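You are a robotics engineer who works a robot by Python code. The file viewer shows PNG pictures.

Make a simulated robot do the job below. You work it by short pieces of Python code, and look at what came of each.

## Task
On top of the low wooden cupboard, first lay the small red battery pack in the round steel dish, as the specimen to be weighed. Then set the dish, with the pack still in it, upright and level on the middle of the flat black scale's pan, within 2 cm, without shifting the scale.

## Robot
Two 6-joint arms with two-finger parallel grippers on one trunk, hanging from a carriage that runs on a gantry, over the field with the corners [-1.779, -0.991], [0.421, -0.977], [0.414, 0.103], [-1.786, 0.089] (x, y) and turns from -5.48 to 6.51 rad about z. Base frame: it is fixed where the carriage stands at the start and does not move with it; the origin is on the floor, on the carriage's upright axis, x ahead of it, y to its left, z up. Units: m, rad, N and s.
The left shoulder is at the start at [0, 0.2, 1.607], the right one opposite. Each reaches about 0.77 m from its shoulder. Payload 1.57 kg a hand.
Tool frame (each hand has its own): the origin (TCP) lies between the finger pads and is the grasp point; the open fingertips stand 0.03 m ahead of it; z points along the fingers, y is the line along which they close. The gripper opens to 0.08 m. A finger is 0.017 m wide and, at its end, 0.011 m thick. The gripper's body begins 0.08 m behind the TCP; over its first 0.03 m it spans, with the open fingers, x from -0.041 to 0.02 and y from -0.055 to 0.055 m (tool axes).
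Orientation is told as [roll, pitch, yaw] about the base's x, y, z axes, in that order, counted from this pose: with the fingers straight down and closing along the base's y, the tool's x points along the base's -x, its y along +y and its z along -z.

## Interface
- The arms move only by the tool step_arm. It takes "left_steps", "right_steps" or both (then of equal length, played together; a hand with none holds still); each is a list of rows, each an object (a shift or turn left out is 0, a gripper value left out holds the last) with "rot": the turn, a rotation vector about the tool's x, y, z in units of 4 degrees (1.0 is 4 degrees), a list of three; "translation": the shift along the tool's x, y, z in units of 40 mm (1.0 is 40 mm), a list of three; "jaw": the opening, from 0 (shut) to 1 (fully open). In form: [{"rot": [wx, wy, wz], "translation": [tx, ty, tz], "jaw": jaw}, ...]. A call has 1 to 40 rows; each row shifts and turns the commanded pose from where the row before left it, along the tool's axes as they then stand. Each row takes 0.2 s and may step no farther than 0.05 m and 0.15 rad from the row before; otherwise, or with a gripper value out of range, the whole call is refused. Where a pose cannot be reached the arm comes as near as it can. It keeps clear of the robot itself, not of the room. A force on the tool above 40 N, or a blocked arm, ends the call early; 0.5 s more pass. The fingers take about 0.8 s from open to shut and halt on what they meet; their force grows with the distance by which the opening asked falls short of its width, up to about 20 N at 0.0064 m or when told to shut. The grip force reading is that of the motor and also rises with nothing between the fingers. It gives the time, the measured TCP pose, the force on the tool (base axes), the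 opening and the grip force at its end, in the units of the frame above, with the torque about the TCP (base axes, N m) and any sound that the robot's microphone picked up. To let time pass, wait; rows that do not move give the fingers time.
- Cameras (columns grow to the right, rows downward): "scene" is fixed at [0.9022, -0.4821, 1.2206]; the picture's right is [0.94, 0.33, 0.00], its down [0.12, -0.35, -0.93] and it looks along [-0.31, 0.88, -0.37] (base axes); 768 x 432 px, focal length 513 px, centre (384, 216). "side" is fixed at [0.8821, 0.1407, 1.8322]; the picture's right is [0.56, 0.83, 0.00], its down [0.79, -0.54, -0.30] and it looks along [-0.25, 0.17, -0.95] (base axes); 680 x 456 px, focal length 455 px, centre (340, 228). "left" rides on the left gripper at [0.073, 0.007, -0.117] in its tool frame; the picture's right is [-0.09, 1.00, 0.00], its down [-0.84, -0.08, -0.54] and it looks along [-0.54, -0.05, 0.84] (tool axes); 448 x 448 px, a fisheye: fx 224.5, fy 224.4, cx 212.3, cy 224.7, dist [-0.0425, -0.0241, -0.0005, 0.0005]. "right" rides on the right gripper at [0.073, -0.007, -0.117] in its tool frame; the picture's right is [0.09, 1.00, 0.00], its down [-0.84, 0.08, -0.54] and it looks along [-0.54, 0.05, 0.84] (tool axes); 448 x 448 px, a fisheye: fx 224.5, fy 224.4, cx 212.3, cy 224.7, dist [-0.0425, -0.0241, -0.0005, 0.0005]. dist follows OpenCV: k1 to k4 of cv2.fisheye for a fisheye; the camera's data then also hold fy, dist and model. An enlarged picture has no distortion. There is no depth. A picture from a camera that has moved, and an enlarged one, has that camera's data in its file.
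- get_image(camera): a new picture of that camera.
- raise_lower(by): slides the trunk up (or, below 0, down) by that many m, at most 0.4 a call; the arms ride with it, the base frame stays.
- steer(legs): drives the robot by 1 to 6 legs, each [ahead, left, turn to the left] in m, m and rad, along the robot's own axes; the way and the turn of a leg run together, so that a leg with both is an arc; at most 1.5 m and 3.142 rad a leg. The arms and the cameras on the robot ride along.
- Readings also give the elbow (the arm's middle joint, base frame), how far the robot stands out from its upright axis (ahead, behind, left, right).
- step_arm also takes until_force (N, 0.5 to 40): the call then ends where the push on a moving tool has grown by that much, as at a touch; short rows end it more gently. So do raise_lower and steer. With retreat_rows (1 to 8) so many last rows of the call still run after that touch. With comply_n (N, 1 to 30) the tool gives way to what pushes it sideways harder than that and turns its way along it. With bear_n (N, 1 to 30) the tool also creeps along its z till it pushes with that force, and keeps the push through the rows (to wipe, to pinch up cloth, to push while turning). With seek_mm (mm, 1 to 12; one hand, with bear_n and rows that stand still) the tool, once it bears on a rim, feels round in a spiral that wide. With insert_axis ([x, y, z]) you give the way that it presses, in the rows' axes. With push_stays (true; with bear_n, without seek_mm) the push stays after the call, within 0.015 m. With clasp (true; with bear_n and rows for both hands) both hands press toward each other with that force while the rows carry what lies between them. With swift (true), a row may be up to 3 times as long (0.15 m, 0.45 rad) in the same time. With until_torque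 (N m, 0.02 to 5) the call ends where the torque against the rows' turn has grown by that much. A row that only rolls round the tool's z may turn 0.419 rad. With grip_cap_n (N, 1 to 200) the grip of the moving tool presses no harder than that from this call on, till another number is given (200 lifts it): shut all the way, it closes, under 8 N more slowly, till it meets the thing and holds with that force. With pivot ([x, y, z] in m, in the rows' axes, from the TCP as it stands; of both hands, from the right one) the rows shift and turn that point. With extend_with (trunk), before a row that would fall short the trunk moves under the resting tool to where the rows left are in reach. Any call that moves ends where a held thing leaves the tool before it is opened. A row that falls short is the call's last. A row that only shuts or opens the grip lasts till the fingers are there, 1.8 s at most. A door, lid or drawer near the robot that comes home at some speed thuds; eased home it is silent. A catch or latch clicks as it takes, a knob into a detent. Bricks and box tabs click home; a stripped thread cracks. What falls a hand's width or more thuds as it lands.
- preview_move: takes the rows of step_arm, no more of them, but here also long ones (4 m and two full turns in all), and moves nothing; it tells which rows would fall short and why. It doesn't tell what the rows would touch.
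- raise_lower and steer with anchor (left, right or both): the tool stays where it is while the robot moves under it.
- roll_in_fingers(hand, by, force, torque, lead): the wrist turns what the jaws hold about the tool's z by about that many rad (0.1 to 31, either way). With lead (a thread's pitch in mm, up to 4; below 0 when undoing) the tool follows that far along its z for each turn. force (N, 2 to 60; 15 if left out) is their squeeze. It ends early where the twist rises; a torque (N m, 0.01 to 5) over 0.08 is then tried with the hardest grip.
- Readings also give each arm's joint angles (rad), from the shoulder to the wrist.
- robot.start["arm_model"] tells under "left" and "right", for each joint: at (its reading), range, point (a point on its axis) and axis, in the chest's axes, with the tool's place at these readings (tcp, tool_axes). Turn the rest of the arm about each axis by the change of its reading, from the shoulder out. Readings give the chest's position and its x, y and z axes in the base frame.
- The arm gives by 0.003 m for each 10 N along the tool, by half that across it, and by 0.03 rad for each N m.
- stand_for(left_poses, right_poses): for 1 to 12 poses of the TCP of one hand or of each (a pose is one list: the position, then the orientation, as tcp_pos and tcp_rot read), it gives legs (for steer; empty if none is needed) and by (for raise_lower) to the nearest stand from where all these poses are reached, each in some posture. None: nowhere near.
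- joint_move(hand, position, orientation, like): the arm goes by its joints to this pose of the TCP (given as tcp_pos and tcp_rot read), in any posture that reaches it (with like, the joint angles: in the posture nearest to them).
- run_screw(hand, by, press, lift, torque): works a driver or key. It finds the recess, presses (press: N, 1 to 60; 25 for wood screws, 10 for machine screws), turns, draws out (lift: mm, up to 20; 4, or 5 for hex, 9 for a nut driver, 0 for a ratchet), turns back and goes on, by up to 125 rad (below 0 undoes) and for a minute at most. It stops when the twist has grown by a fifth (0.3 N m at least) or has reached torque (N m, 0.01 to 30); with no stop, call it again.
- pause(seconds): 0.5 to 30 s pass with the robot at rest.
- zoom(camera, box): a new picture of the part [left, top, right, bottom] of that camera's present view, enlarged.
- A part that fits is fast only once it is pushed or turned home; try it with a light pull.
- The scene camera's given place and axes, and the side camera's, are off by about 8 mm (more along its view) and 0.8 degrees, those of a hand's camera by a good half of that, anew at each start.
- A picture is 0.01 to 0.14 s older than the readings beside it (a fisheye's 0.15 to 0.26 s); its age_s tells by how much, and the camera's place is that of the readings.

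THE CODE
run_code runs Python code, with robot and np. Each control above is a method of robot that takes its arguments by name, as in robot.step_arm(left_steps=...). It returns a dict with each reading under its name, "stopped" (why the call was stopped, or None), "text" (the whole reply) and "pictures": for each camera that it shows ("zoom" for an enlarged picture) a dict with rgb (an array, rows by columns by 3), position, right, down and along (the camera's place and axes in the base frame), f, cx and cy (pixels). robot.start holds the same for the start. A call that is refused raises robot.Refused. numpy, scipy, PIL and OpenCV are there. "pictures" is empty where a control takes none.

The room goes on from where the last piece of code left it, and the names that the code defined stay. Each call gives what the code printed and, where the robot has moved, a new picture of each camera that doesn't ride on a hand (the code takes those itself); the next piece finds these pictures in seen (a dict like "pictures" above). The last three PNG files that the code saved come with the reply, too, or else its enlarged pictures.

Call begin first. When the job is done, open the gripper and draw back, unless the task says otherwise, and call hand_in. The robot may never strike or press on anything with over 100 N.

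Request:
begin()

```text
The code runs in /workdir/runs/start0.
time: 0.0
left_tcp_pos: [0.23, 0.2, 1.0256]
left_tcp_rot: [0.001, -0.501, 0.002]
left_contact_force: [-0.1, -0.4, 0.1]
left_wrist_torque: [0.0, -0.02, 0.02]
left_width: 0.08
left_gripper_force: 0.0
left_joint angles: [0.0, -0.433, 0.0, 1.737, 0.0, -0.803, 0.0]
left_elbow: [-0.0973, 0.1994, 1.3167]
right_tcp_pos: [0.3338, 0.0363, 1.0265]
right_tcp_rot: [-0.001, 0.001, 0.0]
right_contact_force: [0.5, -0.6, 0.5]
right_wrist_torque: [0.02, -0.03, -0.01]
right_width: 0.0801
right_gripper_force: 0.0
right_joint angles: [-0.616, 0.775, 0.0, 0.185, 0.0, -0.96, 0.616]
right_elbow: [0.1946, -0.0624, 1.4136]
trunk travel left (down, up): [-0.606, 0.03]
robot x, y, heading: [-0.002, -0.0005, -0.001]
stands out: [0.384, 0.151, 0.263, 0.288]
chest position: [-0.0002, 0.001, 1.6065]
chest axes: [[1.0, 0.0, 0.0], [0.0, 1.0, 0.0], [0.0, 0.0, 1.0]]
at 0 s; pictures: scene, side
```

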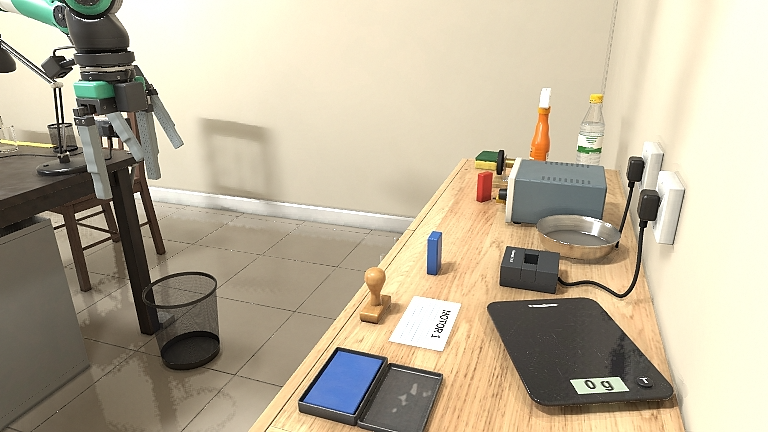

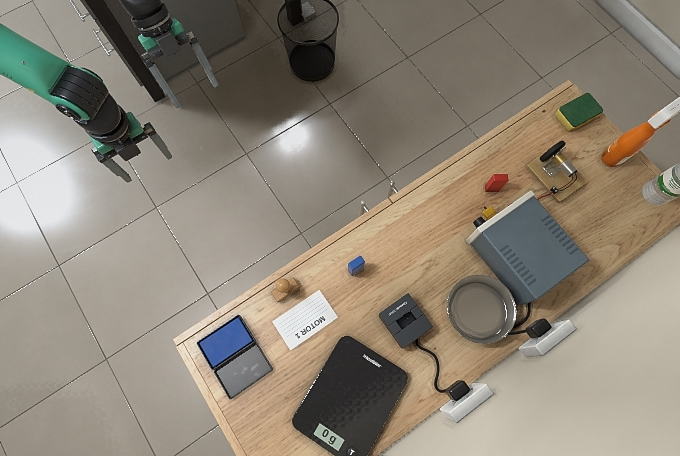

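```python
from PIL import Image
print(robot.start.keys())
print(robot.start['arm_model'])
for k,v in robot.start['pictures'].items():
    print(k,{a:b for a,b in v.items() if a!='rgb'})
def save(p,name):
    Image.fromarray(p['rgb']).save(name)
z1=robot.zoom(camera='side',box=[430,130,620,360])['pictures']['zoom']; save(z1,'z1.png')
z2=robot.zoom(camera='scene',box=[450,130,690,280])['pictures']['zoom']; save(z2,'z2.png')
z3=robot.zoom(camera='side',box=[270,290,480,456])['pictures']['zoom']; save(z3,'z3.png')
for z in (z1,z2,z3): print(z['rgb'].shape,{a:b for a,b in z.items() if a!='rgb'})
```

```text
dict_keys(['stopped', 'text', 'time', 'left_tcp_pos', 'left_tcp_rot', 'left_contact_force', 'left_wrist_torque', 'left_width', 'left_gripper_force', 'left_joint angles', 'left_elbow', 'right_tcp_pos', 'right_tcp_rot', 'right_contact_force', 'right_wrist_torque', 'right_width', 'right_gripper_force', 'right_joint angles', 'right_elbow', 'trunk travel left (down, up)', 'robot x, y, heading', 'stands out', 'chest position', 'chest axes', 'pictures', 'arm_model'])
{'left': {'at': [0.0, -0.43284, 0.0, 1.73678, -0.00087, -0.80303, 0.00052], 'range': [[-1.8675, 1.8675], [-1.15192, 2.16421], [0.0, 0.0], [0.03491, 2.56563], [-2.86234, 2.86234], [-0.95993, 2.00713], [-3.00197, 3.00197]], 'point': [[0.0, 0.1996, 0.0952], [0.0, 0.1996, 0.0], [-0.0381, 0.1996, -0.0825], [-0.0967, 0.1996, -0.289], [-0.0329, 0.1996, -0.341], [0.1213, 0.1996, -0.3832], [0.1549, 0.1996, -0.4446]], 'axis': [[0.0, 0.0, 1.0], [0.0, -1.0, 0.0], [0.0, 0.0, 0.0], [0.0, -1.0, 0.0], [-0.9646, 0.0, 0.2636], [-0.0002, -1.0, -0.0008], [-0.4803, -0.0006, 0.8771]], 'slides': [False, False, False, False, False, False, False], 'tcp': [0.2293, 0.1997, -0.5805], 'tool_axes': [[-0.8771, 0.0, -0.4803], [-0.0002, 1.0, 0.0005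], [0.4803, 0.0006, -0.8771]]}, 'right': {'at': [-0.61662, 0.77475, 0.0, 0.18535, 0.0, -0.95993, 0.61645], 'range': [[-1.8675, 1.8675], [-1.15192, 2.16421], [0.0, 0.0], [0.03491, 2.56563], [-2.86234, 2.86234], [-0.95993, 2.00713], [-3.00197, 3.00197]], 'point': [[0.0, -0.1996, 0.0952], [0.0, -0.1996, 0.0], [0.0519, -0.1628, -0.0649], [0.1924, -0.0632, -0.193], [0.227, -0.0387, -0.2636], [0.3339, 0.037, -0.3552], [0.3339, 0.0371, -0.4252]], 'axis': [[0.0, 0.0, -1.0], [0.5782, -0.8159, 0.0], [0.0, 0.0, 0.0], [0.5782, -0.8159, 0.0], [0.6684, 0.4737, -0.5734], [0.5782, -0.8159, 0.0], [0.0001, 0.0001, -1.0]], 'slides': [False, False, False, False, False, False, False], 'tcp': [0.3339, 0.0371, -0.5802], 'tool_axes': [[-1.0, -0.0001, -0.0001], [-0.0001, 1.0, 0.0001], [0.0001, 0.0001, -1.0]]}}
scene {'position': array([ 0.9022, -0.4821,  1.2206]), 'right': array([0.9447, 0.3279, 0.    ]), 'down': array([ 0.12  , -0.3459, -0.9305]), 'along': array([-0.3051,  0.8791, -0.3662]), 'f': 512.9, 'cx': 384.0, 'cy': 216.0, 'age_s': 0.103}
right {'position': array([0.2602, 0.0316, 1.1452]), 'right': array([-9.170e-02,  9.957e-01, -5.000e-04]), 'down': array([0.8373, 0.0774, 0.5411]), 'along': array([ 0.5389,  0.0491, -0.8409]), 'f': 224.5, 'cx': 212.3, 'cy': 224.7, 'fy': 224.4, 'dist': array([-0.0425, -0.0241, -0.0005,  0.0005]), 'model': 'fisheye', 'age_s': 0.239}
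left {'position': array([0.11  , 0.2052, 1.0928]), 'right': array([0.0802, 0.9957, 0.0462]), 'down': array([ 0.4741, -0.0789,  0.877 ]), 'along': array([ 0.8768, -0.0484, -0.4783]), 'f': 224.5, 'cx': 212.3, 'cy': 224.7, 'fy': 224.4, 'dist': array([-0.0425, -0.0241, -0.0005,  0.0005]), 'model': 'fisheye', 'age_s': 0.184}
side {'position': array([0.8821, 0.1407, 1.8322]), 'right': array([0.5616, 0.8274, 0.    ]), 'down': array([ 0.7888, -0.5354, -0.3019]), 'along': array([-0.2498,  0.1696, -0.9533]), 'f': 454.9, 'cx': 340.0, 'cy': 228.0, 'age_s': 0.089}
(456, 680, 3) {'position': array([0.8821, 0.1407, 1.8322]), 'right': array([0.5616, 0.8274, 0.    ]), 'down': array([ 0.7888, -0.5354, -0.3019]), 'along': array([-0.2498,  0.1696, -0.9533]), 'f': 901.9, 'cx': 5.9, 'cy': 194.3, 'age_s': 0.089}
(432, 768, 3) {'position': array([ 0.9022, -0.4821,  1.2206]), 'right': array([0.9447, 0.3279, 0.    ]), 'down': array([ 0.12  , -0.3459, -0.9305]), 'along': array([-0.3051,  0.8791, -0.3662]), 'f': 1477.1, 'cx': -151.7, 'cy': 247.7, 'age_s': 0.103}
(456, 680, 3) {'position': array([0.8821, 0.1407, 1.8322]), 'right': array([0.5616, 0.8274, 0.    ]), 'down': array([ 0.7888, -0.5354, -0.3019]), 'along': array([-0.2498,  0.1696, -0.9533]), 'f': 1249.7, 'cx': 243.9, 'cy': -170.3, 'age_s': 0.089}
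at 0 s; pictures: z1.png, z2.png, z3.png
```

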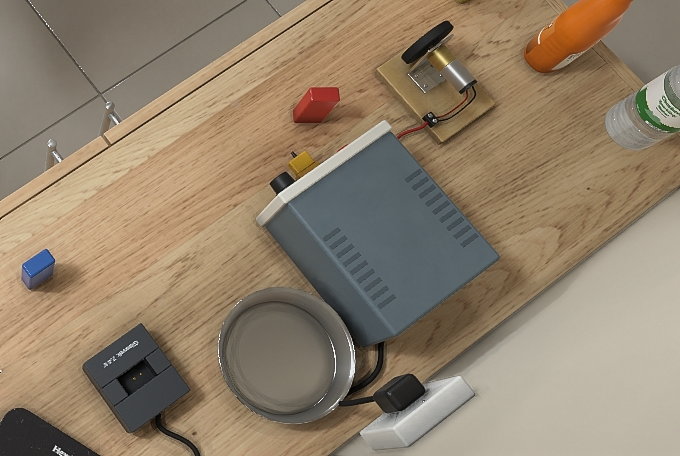

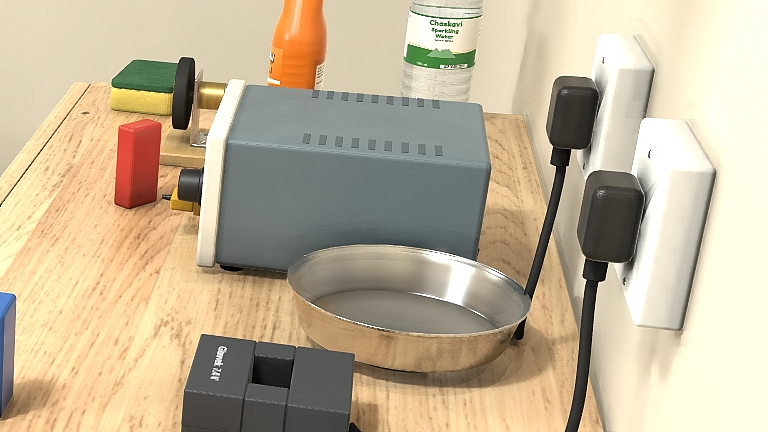

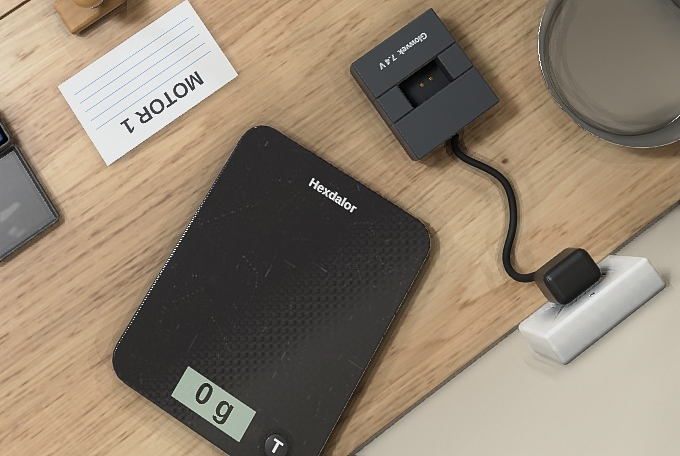

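```python
import cv2
from scipy.spatial.transform import Rotation as Rot
def ray(p,u,v):
    if p.get('model')=='fisheye':
        K=np.array([[p['f'],0,p['cx']],[0,p['fy'],p['cy']],[0,0,1.]])
        x,y=cv2.fisheye.undistortPoints(np.array([[[u,v]]],float),K,np.array(p['dist'],float).reshape(4,1))[0,0]
    else:
        x=(u-p['cx'])/p['f']; y=(v-p['cy'])/p.get('fy',p['f'])
    d=np.array(p['along'])+x*np.array(p['right'])+y*np.array(p['down'])
    return np.array(p['position']),d/np.linalg.norm(d)
def onz(p,u,v,z):
    o,d=ray(p,u,v); return o+d*(z-o[2])/d[2]
def tri(*obs):
    A=np.zeros((3,3));b=np.zeros(3);rs=[]
    for p,u,v in obs:
        o,d=ray(p,u,v);M=np.eye(3)-np.outer(d,d);A+=M;b+=M@o;rs.append((o,M))
    X=np.linalg.solve(A,b)
    return X,[float(np.linalg.norm(M@(X-o))) for o,M in rs]
def proj(p,X):
    X=np.atleast_2d(X)-p['position']
    c=np.stack([X@p['right'],X@p['down'],X@p['along']],1)
    if p.get('model')=='fisheye':
        r=np.hypot(c[:,0],c[:,1]);th=np.arctan2(r,c[:,2]);k=p['dist']
        td=th*(1+k[0]*th**2+k[1]*th**4+k[2]*th**6+k[3]*th**8)
        return np.stack([p['cx']+p['f']*td*c[:,0]/r,p['cy']+p['fy']*td*c[:,1]/r],1)
    return np.stack([p['cx']+p['f']*c[:,0]/c[:,2],p['cy']+p.get('fy',p['f'])*c[:,1]/c[:,2]],1)
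S0=robot.start['pictures']['scene'];D0=robot.start['pictures']['side']
np.set_printoptions(precision=4,suppress=True)
print('red top',tri((z1,325,94),(z2,140,124)))
print('red bottom',tri((z1,296,121),(z2,122,208)))
print('dish',tri((z1,286,355),(z2,410,290)))
print('T button',tri((z3,277,445),(S0,645,381)))
print('0g',tri((z3,214,404),(S0,598,385)))
print('card',tri((z3,107,165),(S0,442,351)),tri((z3,238,74),(S0,461,303)),tri((z3,58,86),(S0,389,341)))
print('table corner',tri((D0,569,81),(S0,464,159)))
za=robot.zoom(camera='side',box=[467,160,527,205])['pictures']['zoom']; save(za,'z1.png')
zb=robot.zoom(camera='scene',box=[440,160,540,216])['pictures']['zoom']; save(zb,'z2.png')
zc=robot.zoom(camera='scene',box=[470,280,700,420])['pictures']['zoom']; save(zc,'z3.png')
```

```text
red top (array([0.7429, 0.6839, 0.8754]), [0.0051774121051297705, 0.0051774121051299206])
red bottom (array([0.7377, 0.6701, 0.8065]), [0.0027285137709055288, 0.0027285137709055873])
dish (array([0.9515, 0.4649, 0.8461]), [0.005574244659770813, 0.005574244659770752])
T button (array([1.0261, 0.0743, 0.8242]), [0.0036098799370880177, 0.003609879937087896])
0g (array([0.9761, 0.0515, 0.8224]), [0.0021999871723750717, 0.0021999871723750414])
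card (array([0.7862, 0.0769, 0.8066]), [0.0029928723307193106, 0.002992872330719532]) (array([0.7862, 0.2028, 0.808 ]), [0.0034627935382593408, 0.0034627935382591842]) (array([0.7118, 0.0773, 0.805 ]), [0.0033371483569042673, 0.003337148356904355])
table corner (array([0.6235, 1.0519, 0.8052]), [0.007707265751854691, 0.007707265751854358])
at 0 s; pictures: z1.png, z2.png, z3.png
```

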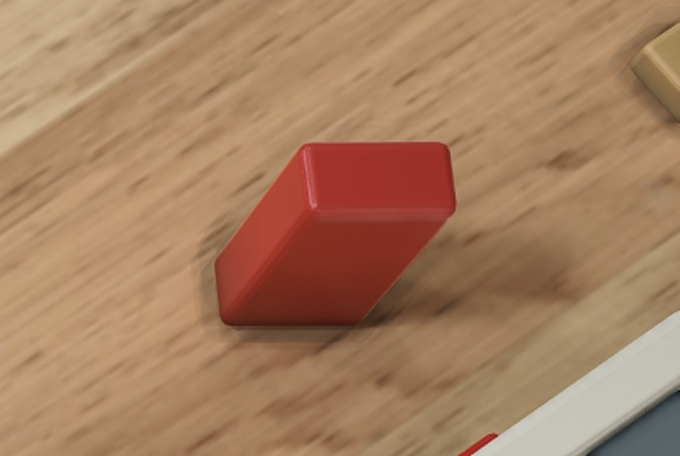

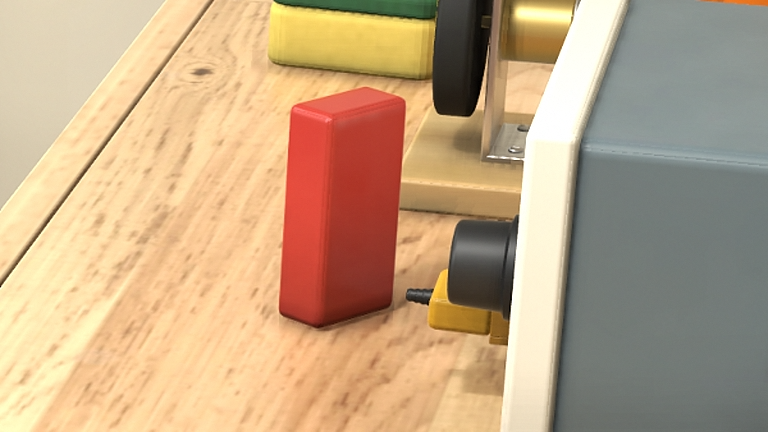

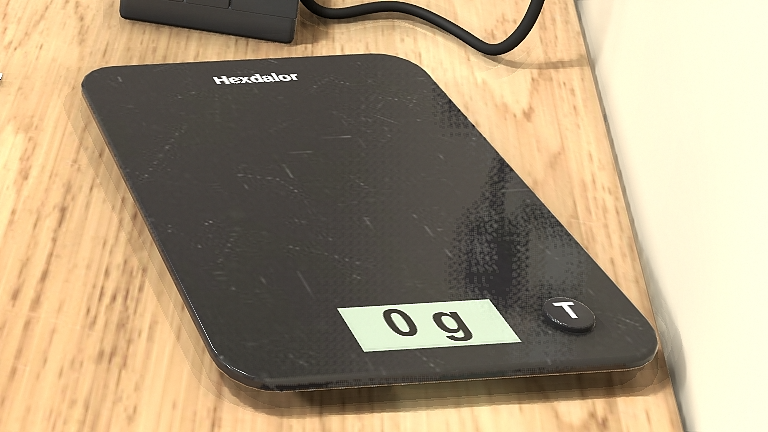

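```python
for a,b in [((303,144),(292,106)),((311,211),(330,117)),((455,208),(405,97)),((448,143),(368,87)),((222,323),(320,326)),((215,260),(280,315)),((360,323),(392,306))]:
    print(tri((za,*a),(zb,*b)))
zt=0.805
print('dish rim side')
for uv in [(218,355),(283,287),(356,360),(290,423)]: print(onz(z1,*uv,0.846))
print('dish rim scene')
for uv in [(287,272),(531,305),(380,244),(440,336)]: print(onz(z2,*uv,0.846))
print('scale')
for uv in [(250,115),(440,225),(105,375)]: print(onz(z3,*uv,0.823))
for uv in [(75,70),(410,52),(225,390),(672,365)]: print(onz(zc,*uv,0.823))
print('wall')
for uv in [(355,456),(680,203)]: print(onz(z3,*uv,zt))
print('front',onz(D0,174,339,zt),onz(D0,569,81,zt))
print('psu',[tri((z1,*a),(z2,*b)) for a,b in [((367,345),(490,165)),((500,257),(482,104)),((270,212),(211,137)),((388,121),(232,80))]])
print('plug',tri((z1,402,390),(z2,574,80)),tri((z3,572,272),(z2,613,176)))
print('socket',tri((z3,667,284),(z2,685,120)),tri((z1,475,393),(z2,636,35)))
print('blue',tri((z1,38,264),(S0,435,235)))
print('charger',onz(z3,425,80,0.835))
```

```text
(array([0.7272, 0.6749, 0.8749]), [0.00545598293571417, 0.005455982935713943])
(array([0.7405, 0.6655, 0.8754]), [0.005057978503169529, 0.005057978503169274])
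(array([0.7586, 0.6926, 0.8758]), [0.005460048856851569, 0.005460048856851811])
(array([0.7457, 0.7021, 0.8751]), [0.005757540237092015, 0.005757540237092029])
(array([0.7414, 0.6658, 0.8087]), [0.005763101701562151, 0.005763101701562058])
(array([0.7276, 0.6755, 0.8074]), [0.005711245640005869, 0.005711245640005885])
(array([0.7596, 0.6934, 0.808 ]), [0.005551393959302497, 0.005551393959302591])
dish rim side
[0.9044 0.4039 0.846 ]
[0.8859 0.5102 0.846 ]
[0.9927 0.5243 0.846 ]
[1.0038 0.4227 0.846 ]
dish rim scene
[0.8801 0.4711 0.846 ]
[1.029  0.4651 0.846 ]
[0.9379 0.5453 0.846 ]
[0.9737 0.3969 0.846 ]
scale
[0.816  0.1915 0.823 ]
[0.9666 0.2659 0.823 ]
[ 0.9118 -0.0044  0.823 ]
[0.827  0.1902 0.823 ]
[0.9794 0.2609 0.823 ]
[ 0.9104 -0.0093  0.823 ]
[1.0618 0.0566 0.823 ]
wall
[1.0638 0.1173 0.805 ]
[1.0611 0.4344 0.805 ]
front [ 0.6198 -0.1223  0.805 ] [0.6156 1.0519 0.805 ]
psu [(array([0.9879, 0.5145, 0.9194]), [0.008642501700627093, 0.0086425017006272]), (array([0.9947, 0.6934, 0.9126]), [0.006233927672959151, 0.006233927672959093]), (array([0.817 , 0.5232, 0.9182]), [0.001448985009396853, 0.0014489850093972164]), (array([0.8115, 0.6979, 0.9144]), [0.004480875207188761, 0.004480875207188916])]
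plug (array([1.0271, 0.4865, 0.9863]), [0.005514638168631377, 0.0055146381686315225]) (array([1.028 , 0.2979, 0.9851]), [0.004590555815930735, 0.004590555815930371])
socket (array([1.0628, 0.3385, 1.0058]), [0.004086874299616292, 0.004086874299616624]) (array([1.0628, 0.5304, 1.0069]), [0.005778860950938914, 0.005778860950939289])
blue (array([0.7198, 0.2959, 0.8741]), [0.0033975871637428917, 0.0033975871637426116])
charger [0.8718 0.32   0.835 ]
at 0 s; pictures: none, as the robot has not moved
```

```python
from scipy.optimize import least_squares
AM=robot.start['arm_model']
R0=np.diag([-1.,1,-1])
def rpy2R(r): return Rot.from_euler('xyz',r).as_matrix()@R0
def R2rpy(R): return Rot.from_matrix(R@R0.T).as_euler('xyz')
print(rpy2R(robot.start['left_tcp_rot']).T, AM['left']['tool_axes'])
def fk(hand,q,pts=False):
    m=AM[hand];R=np.eye(3);t=np.zeros(3);P=[]
    for i in range(7):
        a=np.array(m['axis'][i]);p=np.array(m['point'][i])
        P.append(R@p+t)
        if np.linalg.norm(a)<.5: continue
        Ri=Rot.from_rotvec(a/np.linalg.norm(a)*(q[i]-m['at'][i])).as_matrix()
        t=R@(p-Ri@p)+t;R=R@Ri
    T=R@np.array(m['tcp'])+t;Rt=R@np.array(m['tool_axes']).T
    return (T,Rt,np.array(P)) if pts else (T,Rt)
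IDX=[0,1,3,4,5,6]
def Rz(a): return Rot.from_euler('z',a).as_matrix()
def ik(hand,pos,R,stand,q0=None,n=12,seed=0):
    # stand: x,y,heading,chest z
    Rc=Rz(stand[2]);c=np.array([stand[0],stand[1],stand[3]])
    p=Rc.T@(np.array(pos)-c);Rr=Rc.T@R
    rg=np.array(AM[hand]['range'])[IDX];rs=np.random.RandomState(seed);out=[]
    def f(x):
        q=np.zeros(7);q[IDX]=x;T,Rt=fk(hand,q)
        return np.r_[T-p,0.2*Rot.from_matrix(Rt@Rr.T).as_rotvec()]
    for k in range(n):
        x0=np.clip(np.array(q0)[IDX],rg[:,0]+1e-4,rg[:,1]-1e-4) if (k==0 and q0 is not None) else rs.uniform(rg[:,0],rg[:,1])
        s=least_squares(f,x0,bounds=(rg[:,0],rg[:,1]),max_nfev=40)
        if np.linalg.norm(s.fun)<1e-3:
            q=np.zeros(7);q[IDX]=s.x
            if not any(np.abs(q-o).max()<0.05 for o in out): out.append(q)
    return out
def toolR(z,y):
    z=np.array(z,float);z/=np.linalg.norm(z);y=np.array(y,float);y=y-z*(y@z);y/=np.linalg.norm(y)
    return np.stack([np.cross(y,z),y,z],1)
def az(d): d=np.radians(d);return np.array([np.cos(d),np.sin(d),0])
def tilt(a,t): t=np.radians(t);return az(a)*np.sin(t)+np.array([0,0,-np.cos(t)])
import time
t0=time.time()
for stand in [(0.41,0.09,0,1.3),(0.41,0.09,0,1.15),(0.41,0.09,-0.3,1.25)]:
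  for al in (45,60):
    for sg in (1,-1):
        R=toolR(tilt(-34,al),sg*az(56))
        print(stand,al,sg,ik('left',[0.743,0.684,0.855],R,stand,n=6))
print(time.time()-t0)
save(robot.start['pictures']['left'],'z1.png');save(robot.start['pictures']['right'],'z2.png')
```

```text
[[-0.8771 -0.0018 -0.4803]
 [-0.0025  1.      0.0009]
 [ 0.4803  0.002  -0.8771]] [[-0.8771, 0.0, -0.4803], [-0.0002, 1.0, 0.0005], [0.4803, 0.0006, -0.8771]]
(0.41, 0.09, 0, 1.3) 45 1 []
(0.41, 0.09, 0, 1.3) 45 -1 []
(0.41, 0.09, 0, 1.3) 60 1 []
(0.41, 0.09, 0, 1.3) 60 -1 []
(0.41, 0.09, 0, 1.15) 45 1 [array([ 1.1763,  1.144 ,  0.    ,  0.3941, -2.3691,  1.6876,  1.4063]), array([ 1.1763,  1.2696,  0.    ,  0.1072, -2.3758,  1.5716,  1.2939])]
(0.41, 0.09, 0, 1.15) 45 -1 [array([ 1.1763,  1.1448,  0.    ,  0.3922, -2.3692,  1.6869, -1.7362])]
(0.41, 0.09, 0, 1.15) 60 1 []
(0.41, 0.09, 0, 1.15) 60 -1 []
(0.41, 0.09, -0.3, 1.25) 45 1 []
(0.41, 0.09, -0.3, 1.25) 45 -1 []
(0.41, 0.09, -0.3, 1.25) 60 1 []
(0.41, 0.09, -0.3, 1.25) 60 -1 []
5.874419689178467
at 0 s; pictures: z1.png, z2.png
```

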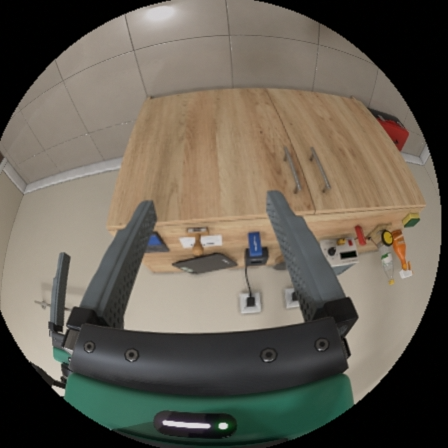

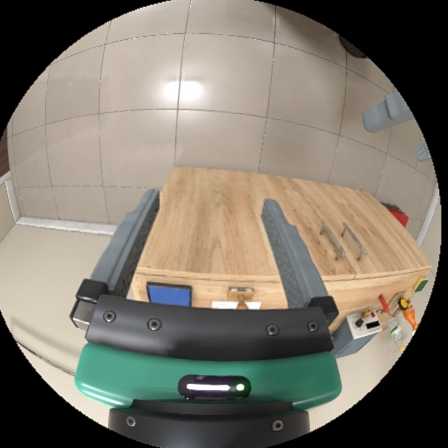

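```python
ST=dict(robot.start)
def upd(r):
    for k,v in r.items():
        if k!='pictures': ST[k]=v
    return r
def pose(h='left'): return np.array(ST[h+'_tcp_pos']),rpy2R(ST[h+'_tcp_rot'])
def rows_to(p0,R0_,p1,R1,dl=0.025,da=0.1,jaw=None,n=None):
    rv=Rot.from_matrix(R0_.T@R1).as_rotvec()
    if n is None: n=max(1,int(np.ceil(max(np.linalg.norm(np.array(p1)-p0)/dl,np.linalg.norm(rv)/da))))
    rows=[];R=R0_.copy();d=(np.array(p1)-p0)/n
    for i in range(n):
        r={'rot':(rv/n/np.radians(4)).tolist(),'translation':(R.T@d/0.04).tolist()}
        if jaw is not None: r['jaw']=jaw
        rows.append(r);R=R@Rot.from_rotvec(rv/n).as_matrix()
    return rows
def show(r,h='left'):
    print('t',r['time'],'stop',r['stopped'],'pos',r[h+'_tcp_pos'],'rot',r[h+'_tcp_rot'],'F',r[h+'_contact_force'],'T',r[h+'_wrist_torque'],'w',r[h+'_width'],'g',r[h+'_gripper_force'],'q',r[h+'_joint angles'],'chest',r['chest position'])
    for l in r['text'].split('\n'):
        if any(s in l.lower() for s in ('sound','short','heard','thud','click')): print('  >>',l)
def path_rows(wps,h='left',dl=0.025,da=0.1,jaw=None):
    p,R=pose(h);rows=[]
    for p1,R1 in wps:
        p1=p if p1 is None else np.array(p1,float);R1=R if R1 is None else R1
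        rows+=rows_to(p,R,p1,R1,dl,da,jaw);p,R=p1,R1
    return rows,p,R
def go(wps,h='left',dl=0.025,da=0.1,jaw=None,**kw):
    rows,p,R=path_rows(wps,h,dl,da,jaw)
    assert len(rows)<=40,len(rows)
    r=upd(robot.step_arm(**{h+'_steps':rows},**kw));show(r,h)
    pm,Rm=pose(h);print('   err mm',(pm-p)*1000,'deg',np.degrees(Rot.from_matrix(Rm@R.T).as_rotvec()))
    return r
def prev(wps,h='left',dl=0.025,da=0.1):
    rows,p,R=path_rows(wps,h,dl,da)
    print(len(rows),robot.preview_move(**{h+'_steps':rows})['text'])
tgt=([0.13,-0.33,1.06],toolR(tilt(-45,25),az(45)))
print(ik('right',*tgt,(0,0,0,1.6065),n=4))
prev([tgt],'right')
```

```text
[]
17 right hand would fall short: row 1, 2, 3, 4, 5, 6, 7, 8, 9, 10, 11, 12, 13, 14, 15, 16, 17 (row 1: joint 3 at its end (1 is at the shoulder); short by 0.021 m and 0.035 rad; another posture of the arm reaches the last pose; with extend_with the robot looks for a place from which the rows are in reach)
at 0 s; pictures: scene, side
```

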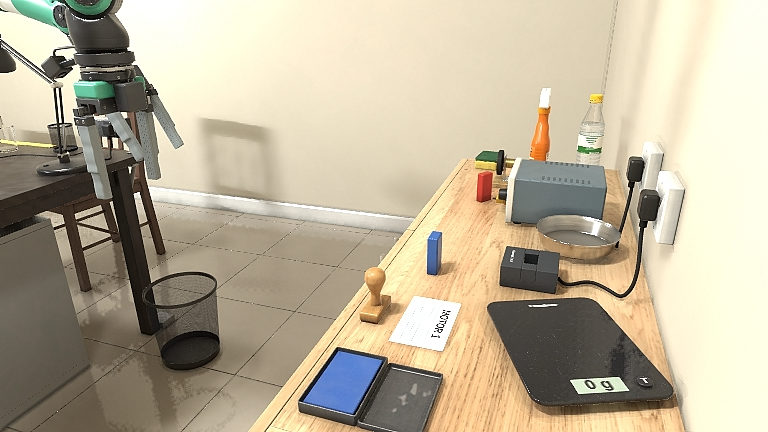

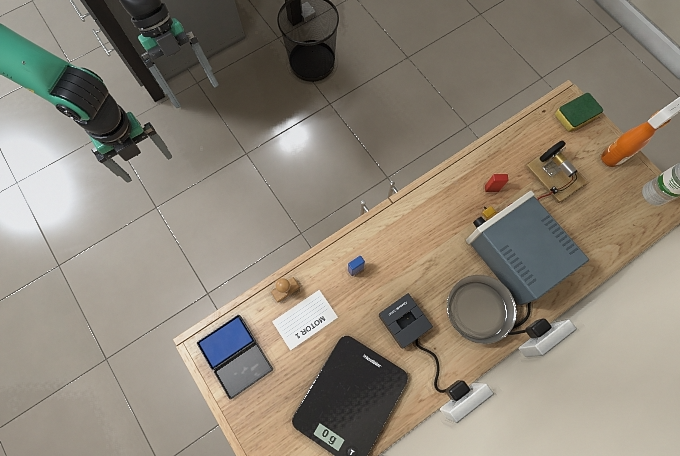

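```python
qr=np.array([0.35,-0.65,0,1.95,0,-0.85,0])
T,Rt,P=fk('right',qr,True);T=T+np.array(ST['chest position']);print(T,R2rpy(Rt),P+np.array(ST['chest position']))
r=upd(robot.joint_move(hand='right',position=T.tolist(),orientation=R2rpy(Rt).tolist(),like=qr.tolist()));print(r['text'])
```

```text
[ 0.149  -0.253   1.0474] [ 0.     -0.45   -0.3501] [[-0.0002 -0.1986  1.7017]
 [-0.0002 -0.1986  1.6065]
 [-0.0518 -0.1797  1.5341]
 [-0.1473 -0.1448  1.3451]
 [-0.0877 -0.1666  1.2927]
 [ 0.057  -0.2195  1.25  ]
 [ 0.0857 -0.2299  1.187 ]]
time: 3.1
left_tcp_pos: [0.2301, 0.2, 1.0256]
left_tcp_rot: [0.001, -0.501, 0.002]
left_contact_force: [-0.4, -0.2, 0.0]
left_wrist_torque: [0.0, -0.02, -0.03]
left_width: 0.08
left_gripper_force: 0.1
left_joint angles: [0.0, -0.433, 0.0, 1.738, 0.0, -0.805, 0.0]
left_elbow: [-0.096, 0.2013, 1.3166]
right_tcp_pos: [0.1488, -0.2538, 1.0471]
right_tcp_rot: [0.004, -0.447, -0.353]
right_contact_force: [0.0, -0.4, 0.0]
right_wrist_torque: [0.0, 0.01, -0.01]
right_width: 0.0801
right_gripper_force: 0.0
right_joint angles: [0.337, -0.649, 0.0, 1.953, -0.003, -0.857, 0.016]
right_elbow: [-0.149, -0.1512, 1.345]
trunk travel left (down, up): [-0.606, 0.03]
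robot x, y, heading: [-0.002, -0.0005, -0.001]
stands out: [0.29, 0.215, 0.263, 0.308]
chest position: [-0.0002, 0.001, 1.606]
chest axes: [[1.0, 0.0, 0.0], [0.0, 1.0, 0.0], [0.0, 0.0, 1.0]]
at 3 s; pictures: scene, side
```

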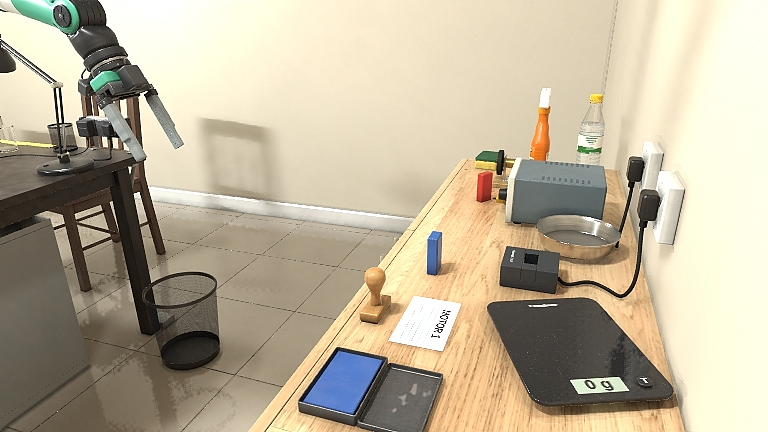

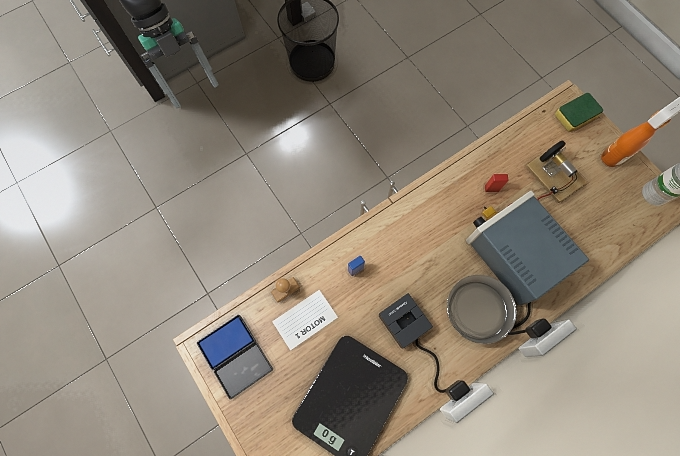

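```python
m=AM['left'];SH=np.array(m['point'][1])
_,Rt0,P0=fk('left',np.zeros(7),True);T0_,_=fk('left',np.zeros(7))
print(P0,T0_,Rt0)
E0=P0[3]-SH;W0=P0[5]-P0[3];L1=np.hypot(E0[0],E0[2]);L2=np.hypot(W0[0],W0[2]);a1=np.arctan2(E0[0],-E0[2]);a2=np.arctan2(W0[0],-W0[2]);LT=np.linalg.norm(T0_-P0[5])
print(L1,L2,a1,a2,LT)
RG=np.array(m['range'])
def aik(pos,R,stand,flip=False):
    Rc=Rz(stand[2]);c=np.array([stand[0],stand[1],stand[3]])
    p=Rc.T@(np.array(pos)-c);Rr=Rc.T@R
    W=p-LT*Rr[:,2]-SH
    q1=np.arctan2(W[1],W[0]);h=np.hypot(W[0],W[1])
    if abs(q1)>1.87: q1-=np.sign(q1)*np.pi;h=-h
    D=np.hypot(h,W[2]);c_=(D*D-L1*L1-L2*L2)/(2*L1*L2)
    if abs(c_)>1: return None
    e=np.arccos(c_);phi=np.arctan2(h,-W[2])-np.arctan2(L2*np.sin(e),L1+L2*np.cos(e))
    q2=phi-a1;q4=e+a1-a2
    Rf=Rz(q1)@Rot.from_euler('y',-(q2+q4)).as_matrix()
    M=Rf.T@Rr@Rt0.T  # = Rz(q5) Ry(-q6) Rz(q7)
    a,b,g=Rot.from_matrix(M).as_euler('ZYZ')
    s=[(a,-b,g),((a+2*np.pi)%(2*np.pi)-np.pi,b,(g+2*np.pi)%(2*np.pi)-np.pi)]
    a,b,g=s[1 if flip else 0]
    return np.array([q1,q2,0,q4,a,b,g])
def margin(q):
    if q is None: return -9
    return np.minimum(q-RG[:,0],RG[:,1]-q)[IDX].min()
qt=np.array([.3,.2,0,1.,.5,-.6,.7]);print(aik(*fk('left',qt),(0,0,0,0)))
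def keyposes(D=55):
    return {'pick':([0.743,0.684,0.858],toolR(tilt(56,25),az(146))),
    'down':([0.70,0.52,0.858],toolR(tilt(56+D,25),az(146+D))),
    'regr':([0.70,0.52,0.855],toolR(tilt(-34+D,50),az(56+D))),
    'lay':([0.94,0.466,0.822],toolR(tilt(10,40),az(-80))),
    'rim':([0.88,0.45,0.83],toolR(tilt(13,18),az(13))),
    'scale':([0.87,0.127,0.85],toolR(tilt(0,18),az(0)))}
import warnings;warnings.filterwarnings('ignore')
for hd in (0,-0.3,-0.6):
  for cz in (1.55,1.5,1.45,1.4,1.35):
    print(hd,cz,{k:round(float(margin(aik(*v,(0.40,0.09,hd,cz)))),2) for k,v in keyposes().items()})
```

```text
[[ 0.      0.1996  0.0952]
 [ 0.      0.1996  0.    ]
 [ 0.      0.1996 -0.0909]
 [ 0.0334  0.1996 -0.3029]
 [ 0.0001  0.1996 -0.3782]
 [ 0.0001  0.1996 -0.538 ]
 [ 0.      0.1996 -0.608 ]] [ 0.      0.1996 -0.763 ] [[-1.     -0.      0.0001]
 [-0.0001  1.      0.    ]
 [-0.0001 -0.0001 -1.    ]]
0.30474889663458987 0.23748187298930484 0.10994801204282988 -0.14102118534743577 0.2249250986420427
[ 0.2997  0.1999  0.      1.0002  0.4999 -0.5999  0.7003]
0 1.55 {'pick': -9.0, 'down': -9.0, 'regr': -9.0, 'lay': -9.0, 'rim': -9.0, 'scale': -9.0}
0 1.5 {'pick': -9.0, 'down': -9.0, 'regr': -9.0, 'lay': -9.0, 'rim': -9.0, 'scale': -9.0}
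0 1.45 {'pick': -9.0, 'down': -0.19, 'regr': 0.51, 'lay': -9.0, 'rim': -9.0, 'scale': -9.0}
0 1.4 {'pick': -9.0, 'down': -0.47, 'regr': 0.34, 'lay': -9.0, 'rim': -9.0, 'scale': -9.0}
0 1.35 {'pick': -0.08, 'down': -0.68, 'regr': 0.17, 'lay': -9.0, 'rim': -0.03, 'scale': -0.22}
-0.3 1.55 {'pick': -9.0, 'down': -9.0, 'regr': -9.0, 'lay': -9.0, 'rim': -9.0, 'scale': -9.0}
-0.3 1.5 {'pick': -9.0, 'down': 0.05, 'regr': 0.39, 'lay': -9.0, 'rim': -9.0, 'scale': -9.0}
-0.3 1.45 {'pick': -9.0, 'down': -0.29, 'regr': 0.3, 'lay': -9.0, 'rim': -9.0, 'scale': 0.18}
-0.3 1.4 {'pick': 0.08, 'down': -0.51, 'regr': 0.16, 'lay': -9.0, 'rim': 0.01, 'scale': -0.17}
-0.3 1.35 {'pick': -0.19, 'down': -0.71, 'regr': 0.01, 'lay': 0.3, 'rim': -0.27, 'scale': -0.41}
-0.6 1.55 {'pick': -9.0, 'down': -9.0, 'regr': -9.0, 'lay': -9.0, 'rim': -9.0, 'scale': -9.0}
-0.6 1.5 {'pick': -9.0, 'down': 0.0, 'regr': 0.07, 'lay': -9.0, 'rim': -9.0, 'scale': 0.33}
-0.6 1.45 {'pick': -9.0, 'down': -0.26, 'regr': -0.02, 'lay': -9.0, 'rim': 0.23, 'scale': -0.04}
-0.6 1.4 {'pick': 0.05, 'down': -0.47, 'regr': -0.11, 'lay': 0.47, 'rim': -0.12, 'scale': -0.29}
-0.6 1.35 {'pick': -0.21, 'down': -0.66, 'regr': -0.18, 'lay': 0.18, 'rim': -0.36, 'scale': -0.5}
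at 3 s; pictures: none, as the robot has not moved
```

```python
def best(pos,R,xyh,flip=False):
    zs=np.arange(1.05,1.636,0.01);ms=[]
    for cz in zs:
        q=aik(pos,R,(*xyh,cz),flip)
        ms.append(-9 if q is None else min(margin(q),q[3]-0.3))
    ms=np.array(ms);ok=zs[ms>0.03]
    return (round(ok.min(),2),round(ok.max(),2),round(float(ms.max()),2)) if len(ok) else None
for hd in (-0.3,-0.5):
  xyh=(0.405,0.09,hd)
  for t in (25,35,45):
    print(hd,'tilt',t,'pick',best([0.743,0.684,0.858],toolR(tilt(56,t),az(146)),xyh))
    for sp in ([0.743,0.684],[0.71,0.62],[0.71,0.52]):
        print('    ',sp,[(D,best([*sp,0.858],toolR(tilt(56+D,t),az(146+D)),xyh)) for D in (45,60)])
  for sp in ([0.743,0.684],[0.71,0.62],[0.71,0.52]):
    print('  regr',sp,[(D,best(np.array([*sp,0.845])-0.03*tilt(D-34,50),toolR(tilt(D-34,50),az(56+D)),xyh)) for D in (45,60)])
  print('  lay',[(a,best(np.array([0.951,0.466,0.815])-0.03*tilt(a,40),toolR(tilt(a,40),az(a-90)),xyh)) for a in (-20,0,20,40,60)])
```

```text
-0.3 tilt 25 pick (np.float64(1.4), np.float64(1.43), 0.22)
     [0.743, 0.684] [(45, None), (60, None)]
     [0.71, 0.62] [(45, (np.float64(1.46), np.float64(1.46), 0.11)), (60, None)]
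     [0.71, 0.52] [(45, (np.float64(1.5), np.float64(1.51), 0.12)), (60, None)]
-0.3 tilt 35 pick (np.float64(1.36), np.float64(1.44), 0.38)
     [0.743, 0.684] [(45, (np.float64(1.39), np.float64(1.39), 0.04)), (60, None)]
     [0.71, 0.62] [(45, (np.float64(1.45), np.float64(1.46), 0.08)), (60, None)]
     [0.71, 0.52] [(45, None), (60, None)]
-0.3 tilt 45 pick (np.float64(1.31), np.float64(1.44), 0.53)
     [0.743, 0.684] [(45, (np.float64(1.38), np.float64(1.38), 0.03)), (60, None)]
     [0.71, 0.62] [(45, (np.float64(1.44), np.float64(1.44), 0.07)), (60, None)]
     [0.71, 0.52] [(45, None), (60, None)]
  regr [0.743, 0.684] [(45, None), (60, (np.float64(1.36), np.float64(1.43), 0.28))]
  regr [0.71, 0.62] [(45, (np.float64(1.45), np.float64(1.45), 0.05)), (60, (np.float64(1.38), np.float64(1.48), 0.27))]
  regr [0.71, 0.52] [(45, (np.float64(1.46), np.float64(1.5), 0.17)), (60, (np.float64(1.35), np.float64(1.52), 0.43))]
  lay [(-20, (np.float64(1.35), np.float64(1.36), 0.11)), (0, (np.float64(1.33), np.float64(1.4), 0.34)), (20, None), (40, (np.float64(1.33), np.float64(1.4), 0.37)), (60, (np.float64(1.35), np.float64(1.36), 0.1))]
-0.5 tilt 25 pick (np.float64(1.4), np.float64(1.43), 0.26)
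     [0.743, 0.684] [(45, None), (60, None)]
     [0.71, 0.62] [(45, (np.float64(1.46), np.float64(1.47), 0.15)), (60, None)]
     [0.71, 0.52] [(45, (np.float64(1.5), np.float64(1.52), 0.2)), (60, (np.float64(1.51), np.float64(1.51), 0.09))]
-0.5 tilt 35 pick (np.float64(1.37), np.float64(1.45), 0.3)
     [0.743, 0.684] [(45, (np.float64(1.4), np.float64(1.41), 0.12)), (60, None)]
     [0.71, 0.62] [(45, (np.float64(1.45), np.float64(1.47), 0.19)), (60, None)]
     [0.71, 0.52] [(45, (np.float64(1.5), np.float64(1.51), 0.16)), (60, None)]
-0.5 tilt 45 pick (np.float64(1.31), np.float64(1.45), 0.29)
     [0.743, 0.684] [(45, (np.float64(1.39), np.float64(1.4), 0.14)), (60, None)]
     [0.71, 0.62] [(45, (np.float64(1.43), np.float64(1.46), 0.14)), (60, None)]
     [0.71, 0.52] [(45, (np.float64(1.49), np.float64(1.49), 0.04)), (60, None)]
  regr [0.743, 0.684] [(45, (np.float64(1.38), np.float64(1.39), 0.09)), (60, (np.float64(1.4), np.float64(1.43), 0.19))]
  regr [0.71, 0.62] [(45, (np.float64(1.41), np.float64(1.44), 0.12)), (60, (np.float64(1.47), np.float64(1.47), 0.11))]
  regr [0.71, 0.52] [(45, None), (60, None)]
  lay [(-20, (np.float64(1.38), np.float64(1.38), 0.08)), (0, (np.float64(1.35), np.float64(1.42), 0.35)), (20, (np.float64(1.39), np.float64(1.44), 0.15)), (40, (np.float64(1.34), np.float64(1.43), 0.41)), (60, (np.float64(1.37), np.float64(1.4), 0.15))]
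at 3 s; pictures: none, as the robot has not moved
```

```python
def best(pos,R,xyh,flip=False):
    zs=np.arange(1.0,1.636,0.01);ms=[]
    for cz in zs:
        q=aik(pos,R,(*xyh,cz),flip)
        ms.append(-9 if q is None else min(margin(q),q[3]-0.3))
    ms=np.array(ms);ok=zs[ms>0.03]
    if not len(ok): return None
    i=ms.argmax()
    return (float(ok.min().round(2)),float(ok.max().round(2)),float(zs[i].round(2)),round(float(ms.max()),2),aik(pos,R,(*xyh,zs[i]),flip).round(2))
for hd in (-0.15,-0.3,-0.45):
  xyh=(0.41,0.098,hd)
  for t in (35,40,45,50):
    for sg in (1,-1):
      print(hd,t,sg,best(np.array([0.743,0.684,0.848])-0.03*tilt(-34,t),toolR(tilt(-34,t),sg*az(56)),xyh,True))
xyh=(0.41,0.098,-0.3)
for a in (-34,-20,-10,0,10,40,50,60):
  for sg in (1,-1):
    print('lay',a,sg,best(np.array([0.951,0.466,0.815])-0.03*tilt(a,45),toolR(tilt(a,45),sg*az(a+90)),xyh,True))
```

```text
-0.15 35 1 (1.15, 1.25, 1.23, 0.29, array([ 1.35,  0.97,  0.  ,  0.62, -2.54,  1.71,  1.4 ]))
-0.15 35 -1 (1.15, 1.25, 1.23, 0.29, array([ 1.35,  0.97,  0.  ,  0.62, -2.54,  1.71, -1.75]))
-0.15 40 1 (1.14, 1.23, 1.21, 0.27, array([ 1.39,  1.  ,  0.  ,  0.58, -2.46,  1.74,  1.38]))
-0.15 40 -1 (1.14, 1.23, 1.21, 0.27, array([ 1.39,  1.  ,  0.  ,  0.58, -2.46,  1.74, -1.77]))
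-0.15 45 1 (1.12, 1.2, 1.19, 0.21, array([ 1.42,  1.04,  0.  ,  0.51, -2.38,  1.76,  1.35]))
-0.15 45 -1 (1.12, 1.2, 1.19, 0.21, array([ 1.42,  1.04,  0.  ,  0.51, -2.38,  1.76, -1.79]))
-0.15 50 1 (1.11, 1.17, 1.16, 0.19, array([ 1.44,  1.08,  0.  ,  0.49, -2.29,  1.81,  1.36]))
-0.15 50 -1 (1.11, 1.17, 1.16, 0.19, array([ 1.44,  1.08,  0.  ,  0.49, -2.29,  1.81, -1.78]))
-0.3 35 1 (1.17, 1.26, 1.24, 0.28, array([ 1.56,  0.95,  0.  ,  0.62, -2.55,  1.73,  1.33]))
-0.3 35 -1 (1.17, 1.26, 1.24, 0.28, array([ 1.56,  0.95,  0.  ,  0.62, -2.55,  1.73, -1.81]))
-0.3 40 1 (1.16, 1.23, 1.22, 0.25, array([ 1.59,  0.99,  0.  ,  0.55, -2.47,  1.75,  1.31]))
-0.3 40 -1 (1.16, 1.23, 1.22, 0.25, array([ 1.59,  0.99,  0.  ,  0.55, -2.47,  1.75, -1.83]))
-0.3 45 1 (1.14, 1.2, 1.19, 0.19, array([ 1.62,  1.03,  0.  ,  0.54, -2.39,  1.81,  1.32]))
-0.3 45 -1 (1.14, 1.2, 1.19, 0.19, array([ 1.62,  1.03,  0.  ,  0.54, -2.39,  1.81, -1.82]))
-0.3 50 1 (1.13, 1.17, 1.16, 0.15, array([ 1.65,  1.07,  0.  ,  0.51, -2.3 ,  1.86,  1.33]))
-0.3 50 -1 (1.13, 1.17, 1.16, 0.15, array([ 1.65,  1.07,  0.  ,  0.51, -2.3 ,  1.86, -1.81]))
-0.45 35 1 (1.18, 1.25, 1.2, 0.1, array([ 1.77,  0.95,  0.  ,  0.78, -2.53,  1.9 ,  1.38]))
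-0.45 35 -1 (1.18, 1.25, 1.2, 0.1, array([ 1.77,  0.95,  0.  ,  0.78, -2.53,  1.9 , -1.76]))
-0.45 40 1 (1.17, 1.22, 1.18, 0.06, array([ 1.8 ,  1.  ,  0.  ,  0.71, -2.45,  1.92,  1.37]))
-0.45 40 -1 (1.17, 1.22, 1.18, 0.06, array([ 1.8 ,  1.  ,  0.  ,  0.71, -2.45,  1.92, -1.77]))
-0.45 45 1 (1.15, 1.19, 1.15, 0.04, array([ 1.83,  1.04,  0.  ,  0.67, -2.36,  1.96,  1.38]))
-0.45 45 -1 (1.15, 1.19, 1.15, 0.04, array([ 1.83,  1.04,  0.  ,  0.67, -2.36,  1.96, -1.76]))
-0.45 50 1 None
-0.45 50 -1 None
lay -34 1 (1.02, 1.32, 1.28, 0.5, array([ 1.  ,  0.62,  0.  ,  0.85, -2.36,  1.3 ,  1.7 ]))
lay -34 -1 (1.02, 1.32, 1.28, 0.5, array([ 1.  ,  0.62,  0.  ,  0.85, -2.36,  1.3 , -1.44]))
lay -20 1 (1.01, 1.36, 1.33, 0.49, array([ 0.95,  0.48,  0.  ,  0.87, -2.37,  1.02,  1.84]))
lay -20 -1 (1.01, 1.36, 1.33, 0.49, array([ 0.95,  0.48,  0.  ,  0.87, -2.37,  1.02, -1.31]))
lay -10 1 (1.01, 1.39, 1.36, 0.48, array([ 0.9 ,  0.42,  0.  ,  0.84, -2.38,  0.8 ,  1.96]))
lay -10 -1 (1.01, 1.39, 1.36, 0.48, array([ 0.9 ,  0.42,  0.  ,  0.84, -2.38,  0.8 , -1.19]))
lay 0 1 (1.01, 1.4, 1.39, 0.42, array([ 0.83,  0.41,  0.  ,  0.72, -2.39,  0.55,  2.07]))
lay 0 -1 (1.01, 1.4, 1.39, 0.42, array([ 0.83,  0.41,  0.  ,  0.72, -2.39,  0.55, -1.07]))
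lay 10 1 (1.35, 1.41, 1.41, 0.28, array([ 0.75,  0.43,  0.  ,  0.58, -2.47,  0.31,  2.3 ]))
lay 10 -1 (1.35, 1.41, 1.41, 0.28, array([ 0.75,  0.43,  0.  ,  0.58, -2.47,  0.31, -0.85]))
lay 40 1 (1.01, 1.4, 1.39, 0.43, array([ 0.48,  0.41,  0.  ,  0.73,  2.4 ,  0.55, -2.09]))
lay 40 -1 (1.01, 1.4, 1.39, 0.43, array([0.48, 0.41, 0.  , 0.73, 2.4 , 0.55, 1.05]))
lay 50 1 (1.01, 1.39, 1.36, 0.47, array([ 0.41,  0.42,  0.  ,  0.85,  2.39,  0.8 , -1.97]))
lay 50 -1 (1.01, 1.39, 1.36, 0.47, array([0.41, 0.42, 0.  , 0.85, 2.39, 0.8 , 1.17]))
lay 60 1 (1.01, 1.36, 1.34, 0.5, array([ 0.35,  0.5 ,  0.  ,  0.8 ,  2.34,  0.97, -1.79]))
lay 60 -1 (1.01, 1.36, 1.34, 0.5, array([0.35, 0.5 , 0.  , 0.8 , 2.34, 0.97, 1.35]))
at 3 s; pictures: none, as the robot has not moved
```

```python
r=upd(robot.steer(legs=[[0.408,0.096,0],[0,0,-0.15]]));print(r['text'])
L=robot.get_image(camera='left')['pictures']['left'];save(L,'z1.png')
```

```text
time: 6.2
left_tcp_pos: [0.6644, 0.257, 1.0254]
left_tcp_rot: [0.001, -0.501, -0.153]
left_contact_force: [-0.1, 0.5, -0.2]
left_wrist_torque: [0.0, 0.0, 0.0]
left_width: 0.08
left_gripper_force: 0.1
left_joint angles: [-0.002, -0.433, 0.0, 1.738, -0.003, -0.806, 0.003]
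left_elbow: [0.3426, 0.3055, 1.314]
right_tcp_pos: [0.5158, -0.1765, 1.0473]
right_tcp_rot: [0.002, -0.447, -0.508]
right_contact_force: [0.6, -0.2, -0.1]
right_wrist_torque: [-0.02, 0.0, 0.0]
right_width: 0.0801
right_gripper_force: 0.0
right_joint angles: [0.34, -0.651, 0.0, 1.953, -0.002, -0.855, 0.012]
right_elbow: [0.2379, -0.0261, 1.3458]
trunk travel left (down, up): [-0.605, 0.031]
robot x, y, heading: [0.4076, 0.0942, -0.156]
stands out: [0.29, 0.215, 0.263, 0.308]
chest position: [0.4078, 0.0966, 1.6069]
chest axes: [[0.988, -0.1544, 0.0001], [0.1544, 0.988, 0.0], [-0.0001, 0.0, 1.0]]
at 6 s; pictures: scene, side, z1.png
```

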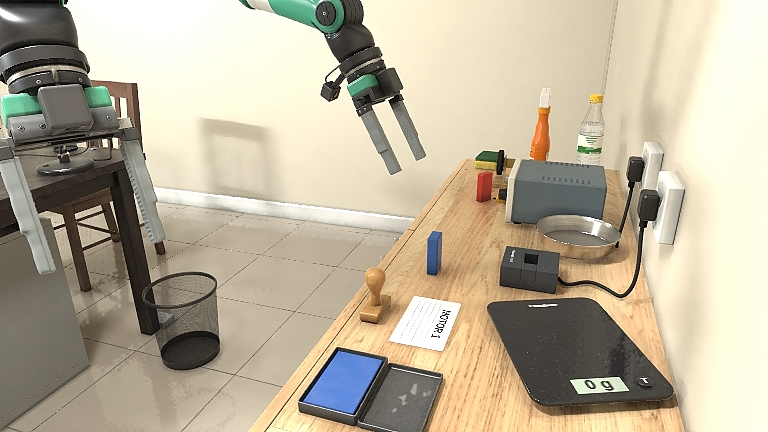

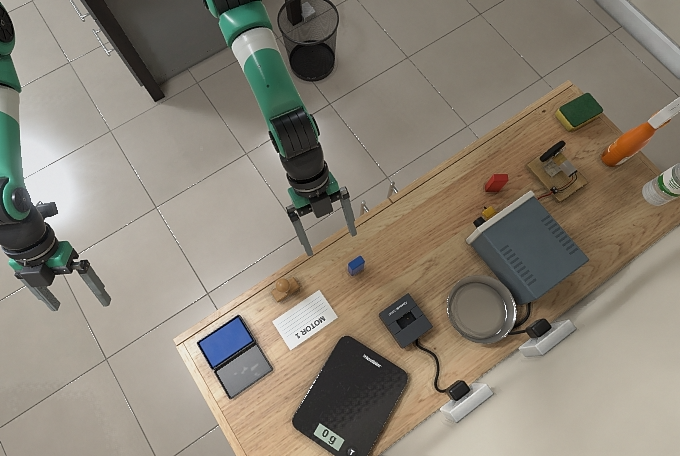

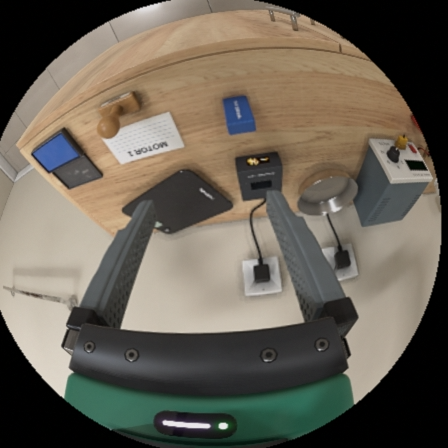

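```python
from PIL import ImageDraw
def zoom_at(cam,X,half=0.08,p=None):
    P={'scene':S0,'side':D0}.get(cam,p)
    u,v=proj(P,X)[0];d=np.linalg.norm(np.array(X)-P['position']);s=max(half/d*P['f'],36)
    H,W=P['rgb'].shape[:2];sx=s*W/H
    u=np.clip(u,sx,W-sx);v=np.clip(v,s,H-s)
    return robot.zoom(camera=cam,box=[float(u-sx),float(v-s),float(u+sx),float(v+s)])['pictures']['zoom']
def mark(p,pts,name,col=(255,0,255),lines=()):
    im=Image.fromarray(p['rgb']).copy();d=ImageDraw.Draw(im)
    if len(pts):
        for u,v in proj(p,np.array(pts)): d.ellipse([u-2,v-2,u+2,v+2],outline=col)
    for ln in lines:
        d.line([tuple(x) for x in proj(p,np.array(ln))],fill=(0,255,0))
    im.save(name)
def tips(h='left'):
    p,R=pose(h);w=ST[h+'_width']/2
    return [p+R@np.array([x,s*(w+y),0.03]) for s in(-1,1) for x in(-.0085,.0085) for y in(0,.011)]
p,R=pose()
ca=zoom_at('scene',p,0.08);cb=zoom_at('side',p,0.08)
mark(ca,tips(),'z1.png');mark(cb,tips(),'z2.png')
print(proj(ca,tips()),proj(cb,tips()))
print(robot.start['pictures']['scene']['position'])
```

```text
[[387.9477 309.7518]
 [373.7674 317.7935]
 [350.2843 326.207 ]
 [335.8328 334.3441]
 [481.7272 256.5693]
 [493.4655 249.9125]
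 [445.9661 272.332 ]
 [457.9558 265.5811]] [[265.6058 345.8565]
 [237.3291 358.8106]
 [249.8722 315.0433]
 [221.9576 327.7691]
 [468.4628 252.9241]
 [495.9776 240.3191]
 [450.1685 223.7316]
 [477.341  211.3442]]
[ 0.9022 -0.4821  1.2206]
at 6 s; pictures: z1.png, z2.png
```

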